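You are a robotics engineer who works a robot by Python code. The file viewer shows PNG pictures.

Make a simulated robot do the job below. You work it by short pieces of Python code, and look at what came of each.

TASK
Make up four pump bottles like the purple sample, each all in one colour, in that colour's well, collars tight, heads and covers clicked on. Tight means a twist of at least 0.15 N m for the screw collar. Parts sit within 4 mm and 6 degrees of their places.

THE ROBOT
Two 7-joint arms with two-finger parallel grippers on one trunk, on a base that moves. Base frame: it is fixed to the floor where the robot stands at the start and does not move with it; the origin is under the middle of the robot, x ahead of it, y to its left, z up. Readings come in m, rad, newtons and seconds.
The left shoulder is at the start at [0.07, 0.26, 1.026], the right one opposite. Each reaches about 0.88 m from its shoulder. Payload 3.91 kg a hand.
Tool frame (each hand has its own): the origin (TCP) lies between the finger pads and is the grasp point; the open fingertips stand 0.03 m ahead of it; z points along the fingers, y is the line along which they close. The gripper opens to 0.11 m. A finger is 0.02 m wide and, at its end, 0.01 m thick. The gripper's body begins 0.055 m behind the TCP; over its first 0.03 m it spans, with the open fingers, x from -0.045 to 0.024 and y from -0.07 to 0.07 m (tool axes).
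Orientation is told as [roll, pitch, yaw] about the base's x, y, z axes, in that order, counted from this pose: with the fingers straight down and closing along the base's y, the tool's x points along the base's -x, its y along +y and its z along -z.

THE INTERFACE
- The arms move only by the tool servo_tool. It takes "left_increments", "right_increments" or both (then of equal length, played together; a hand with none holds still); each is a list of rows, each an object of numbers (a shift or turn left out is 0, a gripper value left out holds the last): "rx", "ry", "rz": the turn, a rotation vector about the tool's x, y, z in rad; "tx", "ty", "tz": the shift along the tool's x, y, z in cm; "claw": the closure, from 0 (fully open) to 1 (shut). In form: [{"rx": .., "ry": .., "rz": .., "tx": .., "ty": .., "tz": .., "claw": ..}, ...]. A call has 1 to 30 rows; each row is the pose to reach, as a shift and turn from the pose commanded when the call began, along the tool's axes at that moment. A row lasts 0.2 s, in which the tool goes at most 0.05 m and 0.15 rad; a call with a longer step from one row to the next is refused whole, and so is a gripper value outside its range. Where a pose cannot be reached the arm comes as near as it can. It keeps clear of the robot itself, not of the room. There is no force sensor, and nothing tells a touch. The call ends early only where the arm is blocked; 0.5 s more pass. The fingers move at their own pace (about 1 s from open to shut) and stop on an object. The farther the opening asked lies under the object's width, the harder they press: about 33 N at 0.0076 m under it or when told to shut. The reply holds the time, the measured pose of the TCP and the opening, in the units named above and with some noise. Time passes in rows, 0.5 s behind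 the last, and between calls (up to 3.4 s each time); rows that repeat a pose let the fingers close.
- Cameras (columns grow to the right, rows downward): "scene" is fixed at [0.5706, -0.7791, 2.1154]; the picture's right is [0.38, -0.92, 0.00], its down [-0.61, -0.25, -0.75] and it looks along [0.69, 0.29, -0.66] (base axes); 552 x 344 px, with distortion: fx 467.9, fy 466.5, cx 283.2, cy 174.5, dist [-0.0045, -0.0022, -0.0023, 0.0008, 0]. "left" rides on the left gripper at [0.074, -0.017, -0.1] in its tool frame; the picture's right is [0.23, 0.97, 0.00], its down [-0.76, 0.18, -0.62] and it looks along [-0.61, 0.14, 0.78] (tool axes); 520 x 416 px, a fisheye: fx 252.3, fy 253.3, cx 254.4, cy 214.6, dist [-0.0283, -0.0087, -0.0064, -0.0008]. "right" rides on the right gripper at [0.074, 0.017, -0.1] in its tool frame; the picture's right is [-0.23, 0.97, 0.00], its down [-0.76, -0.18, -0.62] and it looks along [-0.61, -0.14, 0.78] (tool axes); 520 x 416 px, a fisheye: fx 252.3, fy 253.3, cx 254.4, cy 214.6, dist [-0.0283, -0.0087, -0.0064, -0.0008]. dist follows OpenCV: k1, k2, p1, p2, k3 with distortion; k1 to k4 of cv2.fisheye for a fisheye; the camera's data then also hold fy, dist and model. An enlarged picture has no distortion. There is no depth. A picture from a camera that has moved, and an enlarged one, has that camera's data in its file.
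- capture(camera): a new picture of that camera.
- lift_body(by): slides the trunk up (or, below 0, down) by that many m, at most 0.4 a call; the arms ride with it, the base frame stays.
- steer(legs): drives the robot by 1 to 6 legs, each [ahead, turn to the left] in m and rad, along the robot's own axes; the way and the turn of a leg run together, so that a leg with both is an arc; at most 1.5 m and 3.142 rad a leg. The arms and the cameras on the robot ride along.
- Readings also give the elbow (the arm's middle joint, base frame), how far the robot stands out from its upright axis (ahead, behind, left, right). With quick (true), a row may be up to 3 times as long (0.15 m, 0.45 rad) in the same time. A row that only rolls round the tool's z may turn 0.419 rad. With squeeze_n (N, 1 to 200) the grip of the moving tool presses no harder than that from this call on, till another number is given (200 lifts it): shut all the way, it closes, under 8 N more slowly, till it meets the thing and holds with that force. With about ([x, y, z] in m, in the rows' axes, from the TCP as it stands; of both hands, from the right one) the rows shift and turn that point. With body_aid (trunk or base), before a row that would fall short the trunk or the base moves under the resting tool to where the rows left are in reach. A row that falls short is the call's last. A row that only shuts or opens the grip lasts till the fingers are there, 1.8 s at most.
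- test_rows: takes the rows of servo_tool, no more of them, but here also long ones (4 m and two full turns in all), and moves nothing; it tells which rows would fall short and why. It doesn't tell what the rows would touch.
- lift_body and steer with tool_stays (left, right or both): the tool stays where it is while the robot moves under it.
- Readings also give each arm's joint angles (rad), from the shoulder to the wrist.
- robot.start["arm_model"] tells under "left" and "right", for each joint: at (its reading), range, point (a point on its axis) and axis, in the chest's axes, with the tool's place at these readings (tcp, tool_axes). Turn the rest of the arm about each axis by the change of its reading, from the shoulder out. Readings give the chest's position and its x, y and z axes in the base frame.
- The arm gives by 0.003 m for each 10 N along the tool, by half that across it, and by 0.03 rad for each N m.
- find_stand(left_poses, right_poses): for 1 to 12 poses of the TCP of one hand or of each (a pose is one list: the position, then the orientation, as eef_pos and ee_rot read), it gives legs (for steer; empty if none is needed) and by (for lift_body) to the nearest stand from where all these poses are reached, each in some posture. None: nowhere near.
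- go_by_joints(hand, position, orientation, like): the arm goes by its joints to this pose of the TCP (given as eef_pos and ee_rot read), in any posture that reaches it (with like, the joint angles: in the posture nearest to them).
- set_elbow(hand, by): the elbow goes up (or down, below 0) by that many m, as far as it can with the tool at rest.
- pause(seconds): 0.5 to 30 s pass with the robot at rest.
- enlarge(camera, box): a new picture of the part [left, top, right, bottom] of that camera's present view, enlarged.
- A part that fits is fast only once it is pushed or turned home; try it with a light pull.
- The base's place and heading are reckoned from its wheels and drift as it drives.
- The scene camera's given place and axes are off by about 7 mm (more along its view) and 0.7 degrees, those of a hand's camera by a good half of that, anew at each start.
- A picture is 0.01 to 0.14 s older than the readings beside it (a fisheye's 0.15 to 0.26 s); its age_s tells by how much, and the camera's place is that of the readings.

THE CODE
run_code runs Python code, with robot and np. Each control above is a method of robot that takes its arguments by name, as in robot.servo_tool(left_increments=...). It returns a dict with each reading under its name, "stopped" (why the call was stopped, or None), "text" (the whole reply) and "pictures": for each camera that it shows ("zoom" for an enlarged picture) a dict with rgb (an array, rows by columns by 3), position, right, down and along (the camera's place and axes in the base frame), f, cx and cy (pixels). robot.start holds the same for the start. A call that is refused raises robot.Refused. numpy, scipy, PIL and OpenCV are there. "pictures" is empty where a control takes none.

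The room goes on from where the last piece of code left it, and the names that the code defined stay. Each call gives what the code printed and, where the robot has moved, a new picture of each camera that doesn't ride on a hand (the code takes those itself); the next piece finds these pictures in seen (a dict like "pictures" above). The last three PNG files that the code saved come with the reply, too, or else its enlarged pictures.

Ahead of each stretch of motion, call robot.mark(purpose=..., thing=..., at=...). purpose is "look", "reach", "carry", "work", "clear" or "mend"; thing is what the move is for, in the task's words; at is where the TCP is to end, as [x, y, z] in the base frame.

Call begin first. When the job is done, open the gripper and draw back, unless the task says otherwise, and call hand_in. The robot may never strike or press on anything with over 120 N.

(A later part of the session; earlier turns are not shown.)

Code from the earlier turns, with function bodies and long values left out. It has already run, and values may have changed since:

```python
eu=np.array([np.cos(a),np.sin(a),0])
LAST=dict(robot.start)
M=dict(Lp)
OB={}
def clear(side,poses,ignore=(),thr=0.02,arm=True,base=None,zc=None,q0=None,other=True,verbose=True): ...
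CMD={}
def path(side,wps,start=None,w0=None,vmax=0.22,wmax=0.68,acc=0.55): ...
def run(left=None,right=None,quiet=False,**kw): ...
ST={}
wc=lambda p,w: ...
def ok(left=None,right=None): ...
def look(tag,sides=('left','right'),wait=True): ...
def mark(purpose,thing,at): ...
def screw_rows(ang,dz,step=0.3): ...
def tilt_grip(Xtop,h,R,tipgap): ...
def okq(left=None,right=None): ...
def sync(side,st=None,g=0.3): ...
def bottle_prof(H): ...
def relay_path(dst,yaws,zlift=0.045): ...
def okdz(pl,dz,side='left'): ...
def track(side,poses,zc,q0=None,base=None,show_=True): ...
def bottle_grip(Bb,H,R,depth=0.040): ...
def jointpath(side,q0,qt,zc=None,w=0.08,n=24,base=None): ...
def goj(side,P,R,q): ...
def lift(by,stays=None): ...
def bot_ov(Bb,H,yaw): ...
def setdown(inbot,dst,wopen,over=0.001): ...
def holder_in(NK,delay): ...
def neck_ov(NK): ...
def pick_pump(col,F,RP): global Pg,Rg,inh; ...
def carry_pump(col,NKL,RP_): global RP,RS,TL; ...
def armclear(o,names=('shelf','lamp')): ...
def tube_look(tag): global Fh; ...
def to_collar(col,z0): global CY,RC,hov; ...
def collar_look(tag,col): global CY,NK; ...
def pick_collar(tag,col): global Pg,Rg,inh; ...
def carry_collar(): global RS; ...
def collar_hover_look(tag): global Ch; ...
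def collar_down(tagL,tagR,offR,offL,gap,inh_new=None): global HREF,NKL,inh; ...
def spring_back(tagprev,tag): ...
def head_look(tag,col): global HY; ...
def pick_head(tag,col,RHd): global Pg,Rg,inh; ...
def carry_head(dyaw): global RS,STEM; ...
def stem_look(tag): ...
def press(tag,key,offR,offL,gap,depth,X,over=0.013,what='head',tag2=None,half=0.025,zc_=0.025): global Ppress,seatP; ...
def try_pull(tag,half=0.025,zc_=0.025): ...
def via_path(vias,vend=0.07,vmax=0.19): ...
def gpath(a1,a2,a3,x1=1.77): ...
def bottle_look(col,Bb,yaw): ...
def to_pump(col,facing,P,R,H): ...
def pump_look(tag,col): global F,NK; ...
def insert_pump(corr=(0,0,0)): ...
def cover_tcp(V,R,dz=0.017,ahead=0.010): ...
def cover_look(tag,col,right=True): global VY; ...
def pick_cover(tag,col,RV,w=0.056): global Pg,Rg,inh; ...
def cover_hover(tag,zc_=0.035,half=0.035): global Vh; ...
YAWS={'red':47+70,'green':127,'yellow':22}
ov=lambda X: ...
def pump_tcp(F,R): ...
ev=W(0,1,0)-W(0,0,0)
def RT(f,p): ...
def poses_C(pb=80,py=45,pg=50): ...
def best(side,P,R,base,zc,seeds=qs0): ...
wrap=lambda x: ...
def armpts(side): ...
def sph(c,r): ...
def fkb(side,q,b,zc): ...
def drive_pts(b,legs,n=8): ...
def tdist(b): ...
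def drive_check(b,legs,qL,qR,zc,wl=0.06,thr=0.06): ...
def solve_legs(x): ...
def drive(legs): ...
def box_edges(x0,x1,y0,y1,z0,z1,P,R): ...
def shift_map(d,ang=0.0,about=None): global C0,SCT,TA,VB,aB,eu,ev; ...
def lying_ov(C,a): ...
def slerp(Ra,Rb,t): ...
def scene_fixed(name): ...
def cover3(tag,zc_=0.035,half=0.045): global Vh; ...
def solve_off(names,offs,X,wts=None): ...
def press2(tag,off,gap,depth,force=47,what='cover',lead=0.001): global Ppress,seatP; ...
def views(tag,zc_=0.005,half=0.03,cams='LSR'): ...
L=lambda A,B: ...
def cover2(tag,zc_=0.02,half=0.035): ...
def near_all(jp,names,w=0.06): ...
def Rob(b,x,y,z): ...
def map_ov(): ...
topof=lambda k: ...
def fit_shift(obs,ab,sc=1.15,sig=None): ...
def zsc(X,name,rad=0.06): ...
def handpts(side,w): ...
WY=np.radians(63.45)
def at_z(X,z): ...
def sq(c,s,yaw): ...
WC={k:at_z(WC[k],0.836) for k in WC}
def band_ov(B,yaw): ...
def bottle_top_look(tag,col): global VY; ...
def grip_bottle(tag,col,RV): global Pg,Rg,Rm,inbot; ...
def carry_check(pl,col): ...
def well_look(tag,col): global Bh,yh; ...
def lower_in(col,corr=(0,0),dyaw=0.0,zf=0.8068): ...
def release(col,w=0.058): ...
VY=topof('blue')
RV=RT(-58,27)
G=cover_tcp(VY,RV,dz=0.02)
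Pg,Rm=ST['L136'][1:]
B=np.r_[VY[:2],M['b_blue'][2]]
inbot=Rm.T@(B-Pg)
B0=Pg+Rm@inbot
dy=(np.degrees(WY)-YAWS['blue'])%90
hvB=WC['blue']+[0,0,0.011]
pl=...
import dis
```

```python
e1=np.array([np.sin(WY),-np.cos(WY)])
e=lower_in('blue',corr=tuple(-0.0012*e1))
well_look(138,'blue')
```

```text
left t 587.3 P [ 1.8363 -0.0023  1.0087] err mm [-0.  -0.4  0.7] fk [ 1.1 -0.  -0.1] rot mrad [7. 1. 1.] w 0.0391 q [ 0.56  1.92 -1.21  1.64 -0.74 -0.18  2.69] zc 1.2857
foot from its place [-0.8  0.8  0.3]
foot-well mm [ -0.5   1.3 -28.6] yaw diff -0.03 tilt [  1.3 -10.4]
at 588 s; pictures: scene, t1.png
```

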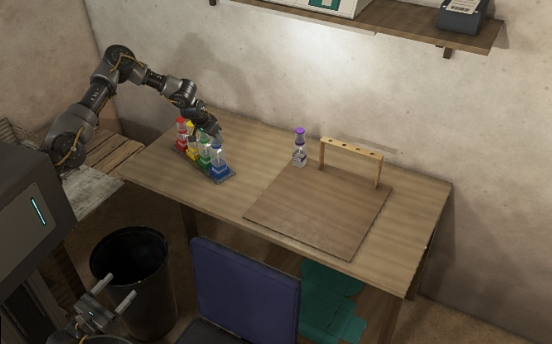

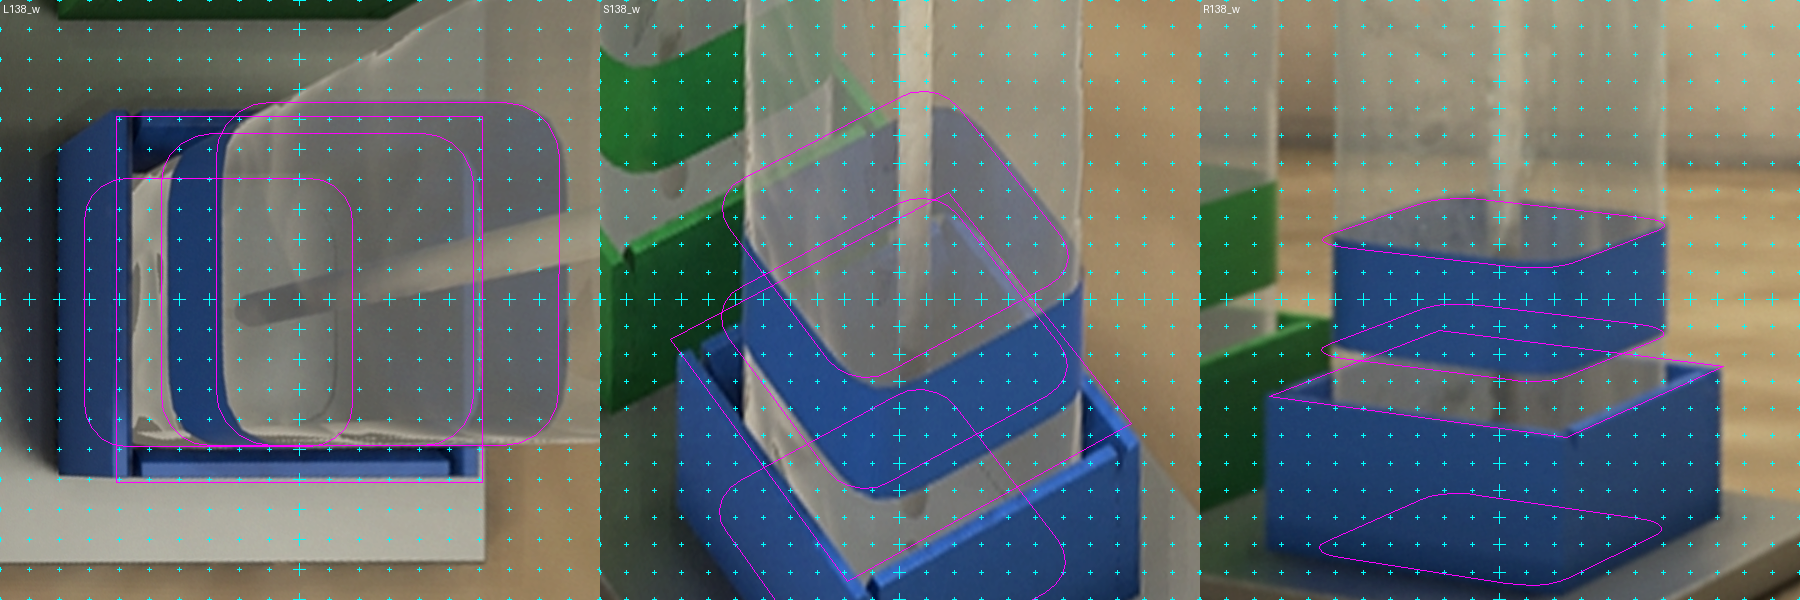

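```python
release('blue')
P,R=CMD['left']
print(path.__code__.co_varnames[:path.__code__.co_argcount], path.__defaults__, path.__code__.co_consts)
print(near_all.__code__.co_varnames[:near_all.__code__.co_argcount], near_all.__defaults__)
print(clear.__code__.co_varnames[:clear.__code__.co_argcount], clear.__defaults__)
print(eu,ev,[ (c,topof(c)) for c in ('red','yellow','green','blue')])
```

```text
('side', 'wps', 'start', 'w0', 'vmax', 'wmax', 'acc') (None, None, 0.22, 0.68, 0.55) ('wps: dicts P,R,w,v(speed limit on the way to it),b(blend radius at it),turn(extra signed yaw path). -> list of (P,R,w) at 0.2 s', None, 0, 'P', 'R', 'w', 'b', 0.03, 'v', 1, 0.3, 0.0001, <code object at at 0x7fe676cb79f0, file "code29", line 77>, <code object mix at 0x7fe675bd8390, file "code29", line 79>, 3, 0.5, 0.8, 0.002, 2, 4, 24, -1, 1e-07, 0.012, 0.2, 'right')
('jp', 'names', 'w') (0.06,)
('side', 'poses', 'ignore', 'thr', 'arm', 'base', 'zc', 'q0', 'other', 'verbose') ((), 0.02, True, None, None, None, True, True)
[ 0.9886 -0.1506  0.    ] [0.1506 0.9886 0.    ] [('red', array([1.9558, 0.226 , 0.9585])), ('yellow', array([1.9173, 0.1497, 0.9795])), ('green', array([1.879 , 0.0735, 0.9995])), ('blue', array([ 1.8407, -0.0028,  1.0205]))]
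at 589 s; pictures: scene
```

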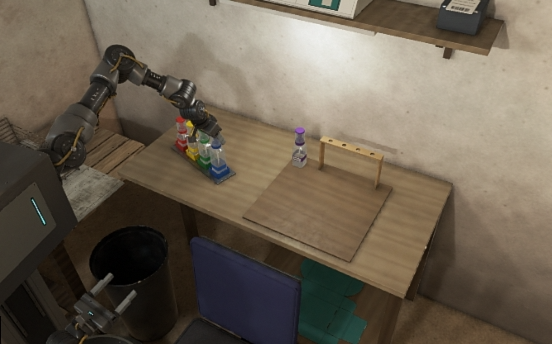

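```python
P,R=CMD['left']
back=-np.r_[R[:2,2]/np.linalg.norm(R[:2,2]),0]
Pa=P-0.03*R[:,2]+np.array([0,0,0.045])
Pb=P+0.15*back; Pb[2]=1.11
pl=path('left',[dict(P=Pa,v=0.12,b=0.02),dict(P=Pb,w=0.11)])
print(len(pl),Pa,Pb,[round(float(p[2]),3) for p in pl])
ok(pl)
print(clear('left',pl))
```

```text
8 [1.8235 0.0028 1.0793] [1.6953 0.0493 1.11  ] [0.058, 0.058, 0.058, 0.065, 0.08, 0.095, 0.106, 0.11]
Traceback (most recent call last):
  File "code254", line 7, in <module>
    ok(pl)
    ~~^^^^
  File "code39", line 15, in ok
    if 'every row is in reach' not in t: raise RuntimeError(t)
                                         ^^^^^^^^^^^^^^^^^^^^^
RuntimeError: left hand would fall short: row 8 (row 8: joint 5, 7 at its end (1 is at the shoulder); short by 0.011 m and 0.0 rad; the last pose is in reach with the trunk moved by 0.1 m; with body_aid the robot looks for a place from which the rows are in reach)
at 589 s; pictures: scene
```

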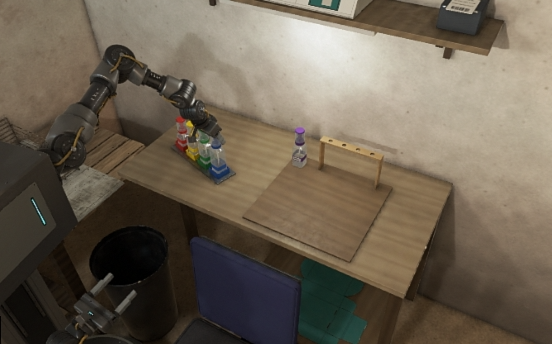

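```python
for d,z,tl in ((0.11,1.11,0),(0.12,1.11,10),(0.14,1.11,15),(0.10,1.12,0)):
    Pb=P+d*back; Pb[2]=z
    ax=np.cross([0,0,1.],back)  # tilt fingers toward horizontal
    from scipy.spatial.transform import Rotation as Rot
    Rb=Rot.from_rotvec(np.radians(tl)*ax).as_matrix()@R
    pl=path('left',[dict(P=Pa,v=0.12,b=0.02),dict(P=Pb,R=Rb,w=0.11)])
    try:
        ok(pl); print(d,z,tl,'ok',np.round(Rb[:,2],2)); print(clear('left',pl))
    except Exception as ex: print(d,z,tl,str(ex)[:150])
```

```text
0.11 1.11 0 ok [ 0.43 -0.15 -0.89]
left n 7 margin (np.float64(0.36), 6) j7 [2.72 2.72 2.96 2.96] near: {'finger-n_blue': (0.008, 0)}
[ 0.6561  2.203  -1.0574  2.1392 -0.9777 -0.2041  2.9552]
0.12 1.11 10 ok [ 0.57 -0.21 -0.8 ]
left n 7 margin (np.float64(0.23), 6) j7 [2.72 2.72 3.05 3.05] near: {'finger-n_blue': (0.008, 0)}
[ 0.6789  2.208  -1.1081  2.2831 -0.9651 -0.4745  3.0474]
0.14 1.11 15 left hand would fall short: row 7, 8 (row 7: joint 7 at its end (1 is at the shoulder); short by 0.018 m and 0.035 rad; another posture of the arm rea
0.1 1.12 0 ok [ 0.43 -0.15 -0.89]
left n 7 margin (np.float64(0.36), 6) j7 [2.72 2.72 2.93 2.93] near: {'finger-n_blue': (0.008, 0)}
[ 0.6474  2.2079 -1.0305  2.0995 -0.9863 -0.1675  2.9294]
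at 589 s; pictures: scene
```

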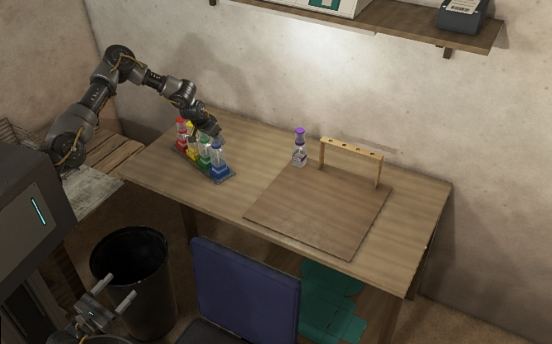

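```python
Pb=P+0.11*back; Pb[2]=1.12
pl=path('left',[dict(P=Pa,v=0.12,b=0.02),dict(P=Pb,w=0.11)])
ok(pl)
mark('clear','the blue bottle',Pb)
run(left=pl)
from PIL import Image
def zoomat(cam,X,rad,name):
    c=robot.capture(camera=cam)['pictures'][cam]
    d=np.array(X)-np.array(c['position'])
    x,y,z=d@np.array(c['right']),d@np.array(c['down']),d@np.array(c['along'])
    if cam=='scene':
        u,v=c['cx']+c['f']*x/z,c['cy']+c['f']*y/z
    else:
        r=np.hypot(x,y); th=np.arctan2(r,z); u,v=c['cx']+c['f']*th*x/r,c['cy']+c['f']*th*y/r
    p=c['f']*rad/np.linalg.norm(d)
    H,Wd=c['rgb'].shape[:2]
    box=[int(max(0,u-p)),int(max(0,v-p)),int(min(Wd,u+p)),int(min(H,v+p))]
    zz=robot.enlarge(camera=cam,box=box)['pictures']['zoom']
    Image.fromarray(zz['rgb']).save(name); print(cam,box,zz['rgb'].shape)
    return zz
mid=(WC['red']+WC['blue'])/2+np.array([0,0,0.07])
zoomat('scene',mid,0.2,'f_s.png')
zoomat('right',mid,0.2,'f_r.png')
Image.fromarray(robot.capture(camera='left')['pictures']['left']['rgb']).resize((1040,832),Image.LANCZOS).save('f_l.png')
```

```text
left t 590.7 P [1.7319 0.0358 1.1207] err mm [-1.   0.2  0.7] fk [-0.6 -1.2  0.1] rot mrad [ 3. -1.  1.] w 0.1095 q [ 0.62  2.22 -1.02  2.14 -0.97 -0.18  2.97] zc 1.2856
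scene [161, 96, 255, 190] (347, 552, 3)
right [136, 104, 244, 211] (520, 520, 3)
at 591 s; pictures: scene, f_s.png, f_r.png, f_l.png
```

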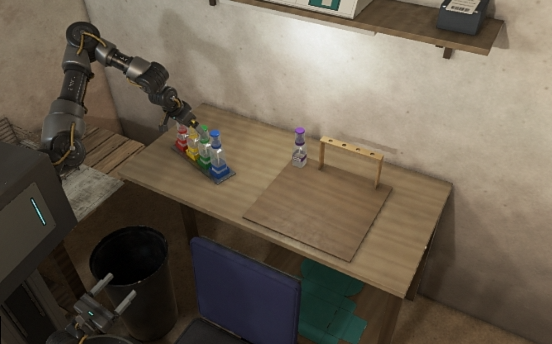

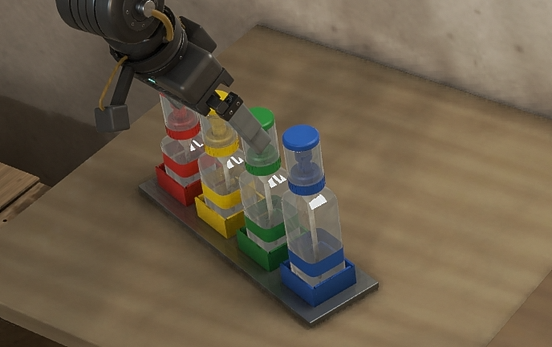

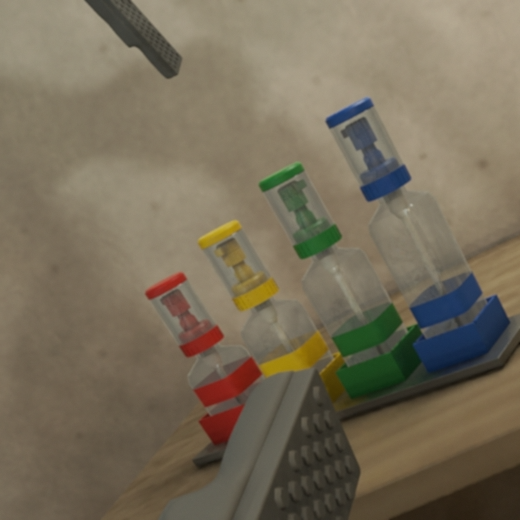

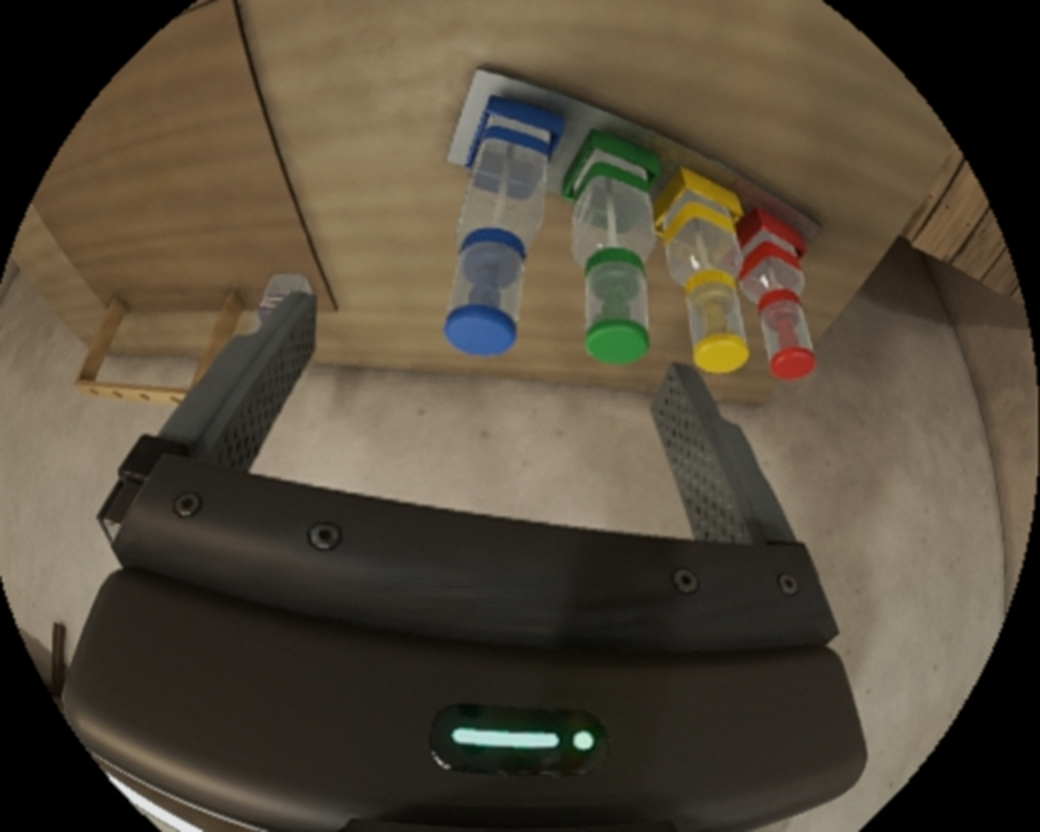

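```python
a=robot.start['pictures']['scene']['rgb']; b=robot.capture(camera='scene')['pictures']['scene']['rgb']
d=np.abs(a.astype(int)-b.astype(int)).max(2).clip(0,85).astype(np.uint8)*3
Image.fromarray(np.hstack([a,b,np.dstack([d]*3)])).save('f_cmp.png')
z1=robot.enlarge(camera='scene',box=[270,120,334,172])['pictures']['zoom']['rgb']; Image.fromarray(z1).save('f_smp.png')
z2=robot.enlarge(camera='right',box=[158,118,232,192])['pictures']['zoom']['rgb']; Image.fromarray(z2).resize((1040,1040),Image.LANCZOS).save('f_r2.png')
```

```text
at 591 s; pictures: f_cmp.png, f_smp.png, f_r2.png
```

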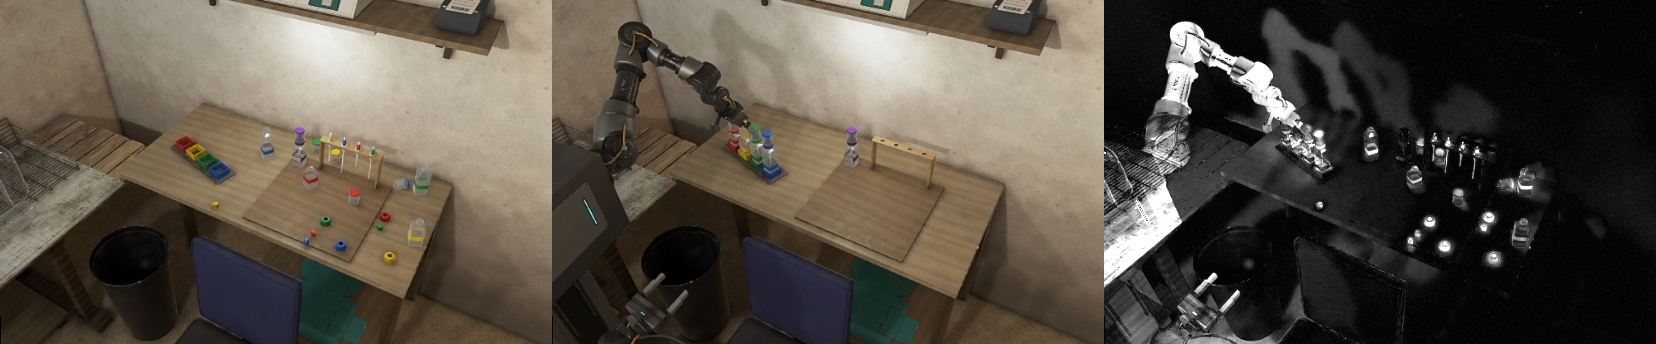

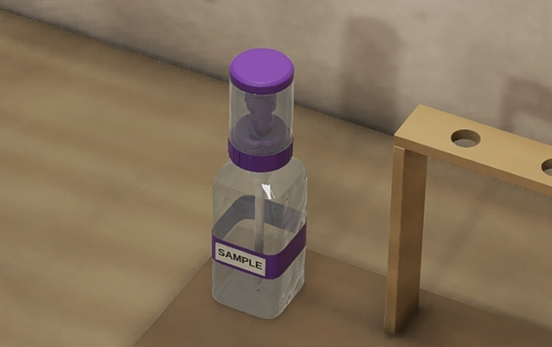

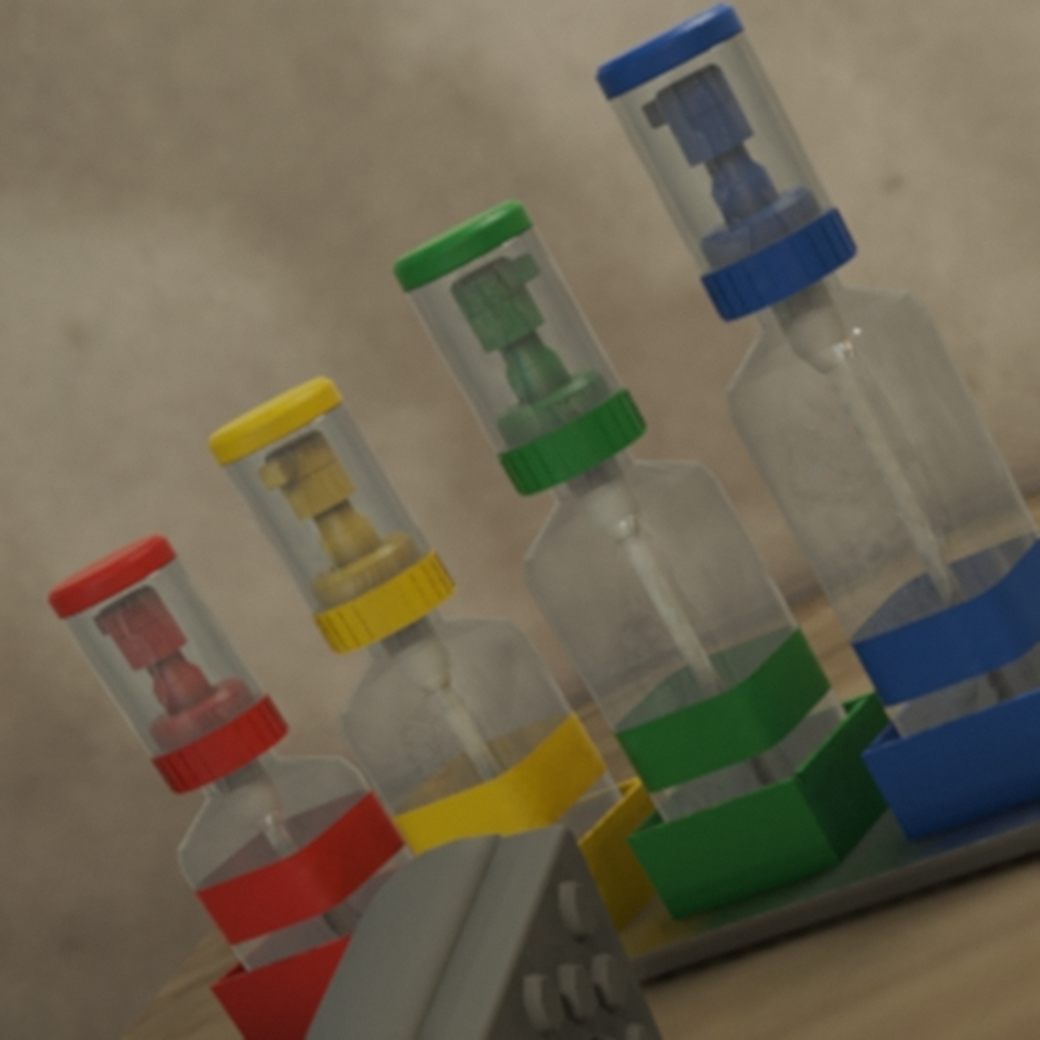

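```python
import cv2
ga=cv2.cvtColor(a,cv2.COLOR_RGB2GRAY).astype(np.float32); gb=cv2.cvtColor(b,cv2.COLOR_RGB2GRAY).astype(np.float32)
def sh(box):
    x0,y0,x1,y1=box
    Wm=np.eye(2,3,dtype=np.float32)
    cc,Wm=cv2.findTransformECC(ga[y0:y1,x0:x1],gb[y0:y1,x0:x1],Wm,cv2.MOTION_TRANSLATION,(3,200,1e-6),None,1)
    return round(cc,3),np.round(Wm[:,2],2)
for n,bx in dict(chair_tl=(183,228,225,275),chair_tr=(278,268,312,325),chair_bl=(180,290,225,340),bin=(120,222,178,270),sample=(290,124,308,165),table_r=(405,255,440,305),shelf=(430,0,505,60),rack=(374,152,388,190)).items():
    try: print(n,sh(bx))
    except Exception as ex: print(n,'fail')
Image.fromarray(np.hstack([a[215:344,170:330],b[215:344,170:330]])).resize((1600,645),Image.LANCZOS).save('f_ch.png')
```

```text
chair_tl (0.912, array([-0.43, -0.5 ], dtype=float32))
chair_tr (0.822, array([-0.66, -0.8 ], dtype=float32))
chair_bl (0.605, array([-0.62, -0.25], dtype=float32))
bin (0.93, array([-0.25, -0.23], dtype=float32))
sample (0.964, array([0.11, 0.05], dtype=float32))
table_r (0.999, array([-0.  ,  0.03], dtype=float32))
shelf (0.999, array([-0.  , -0.01], dtype=float32))
rack (0.947, array([0.02, 0.24], dtype=float32))
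at 591 s; pictures: f_ch.png
```

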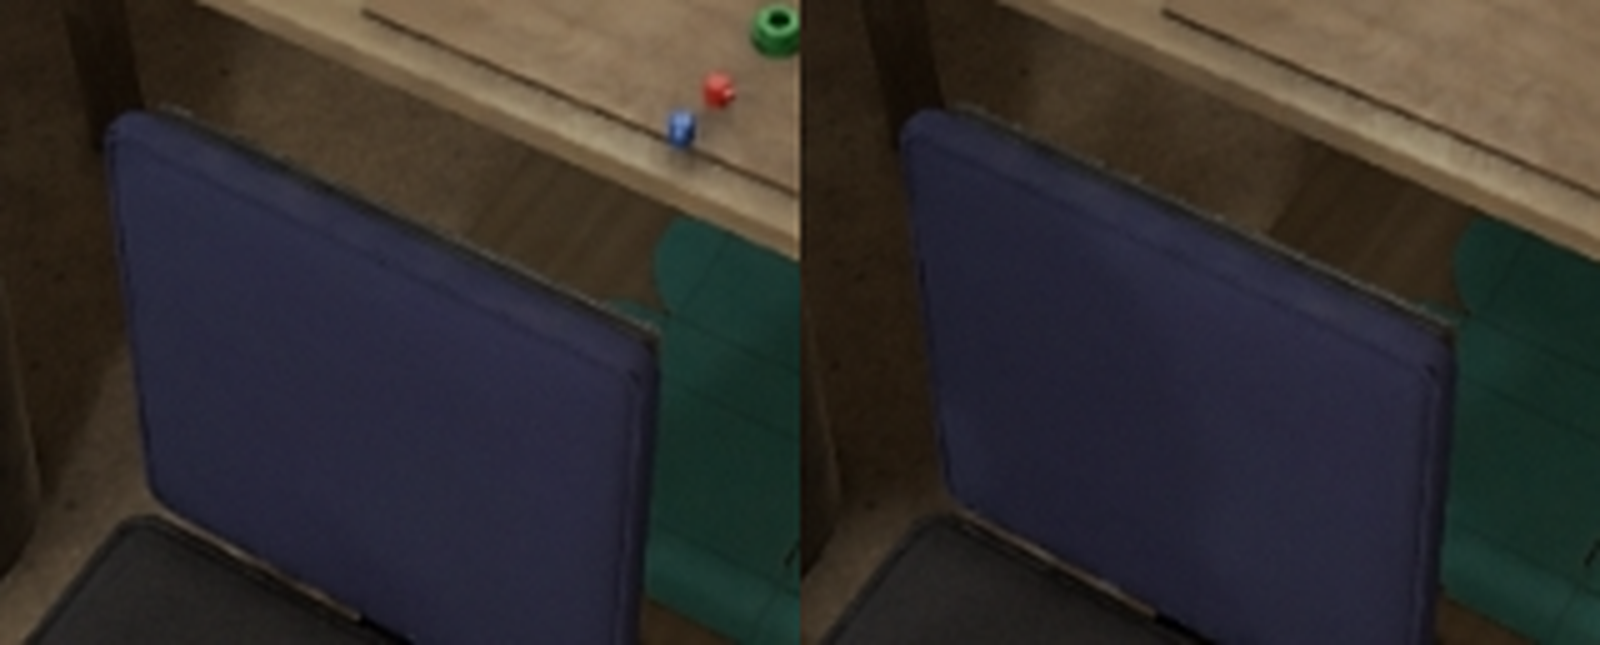

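Request:
hand_in()

```text
Handed in.
```

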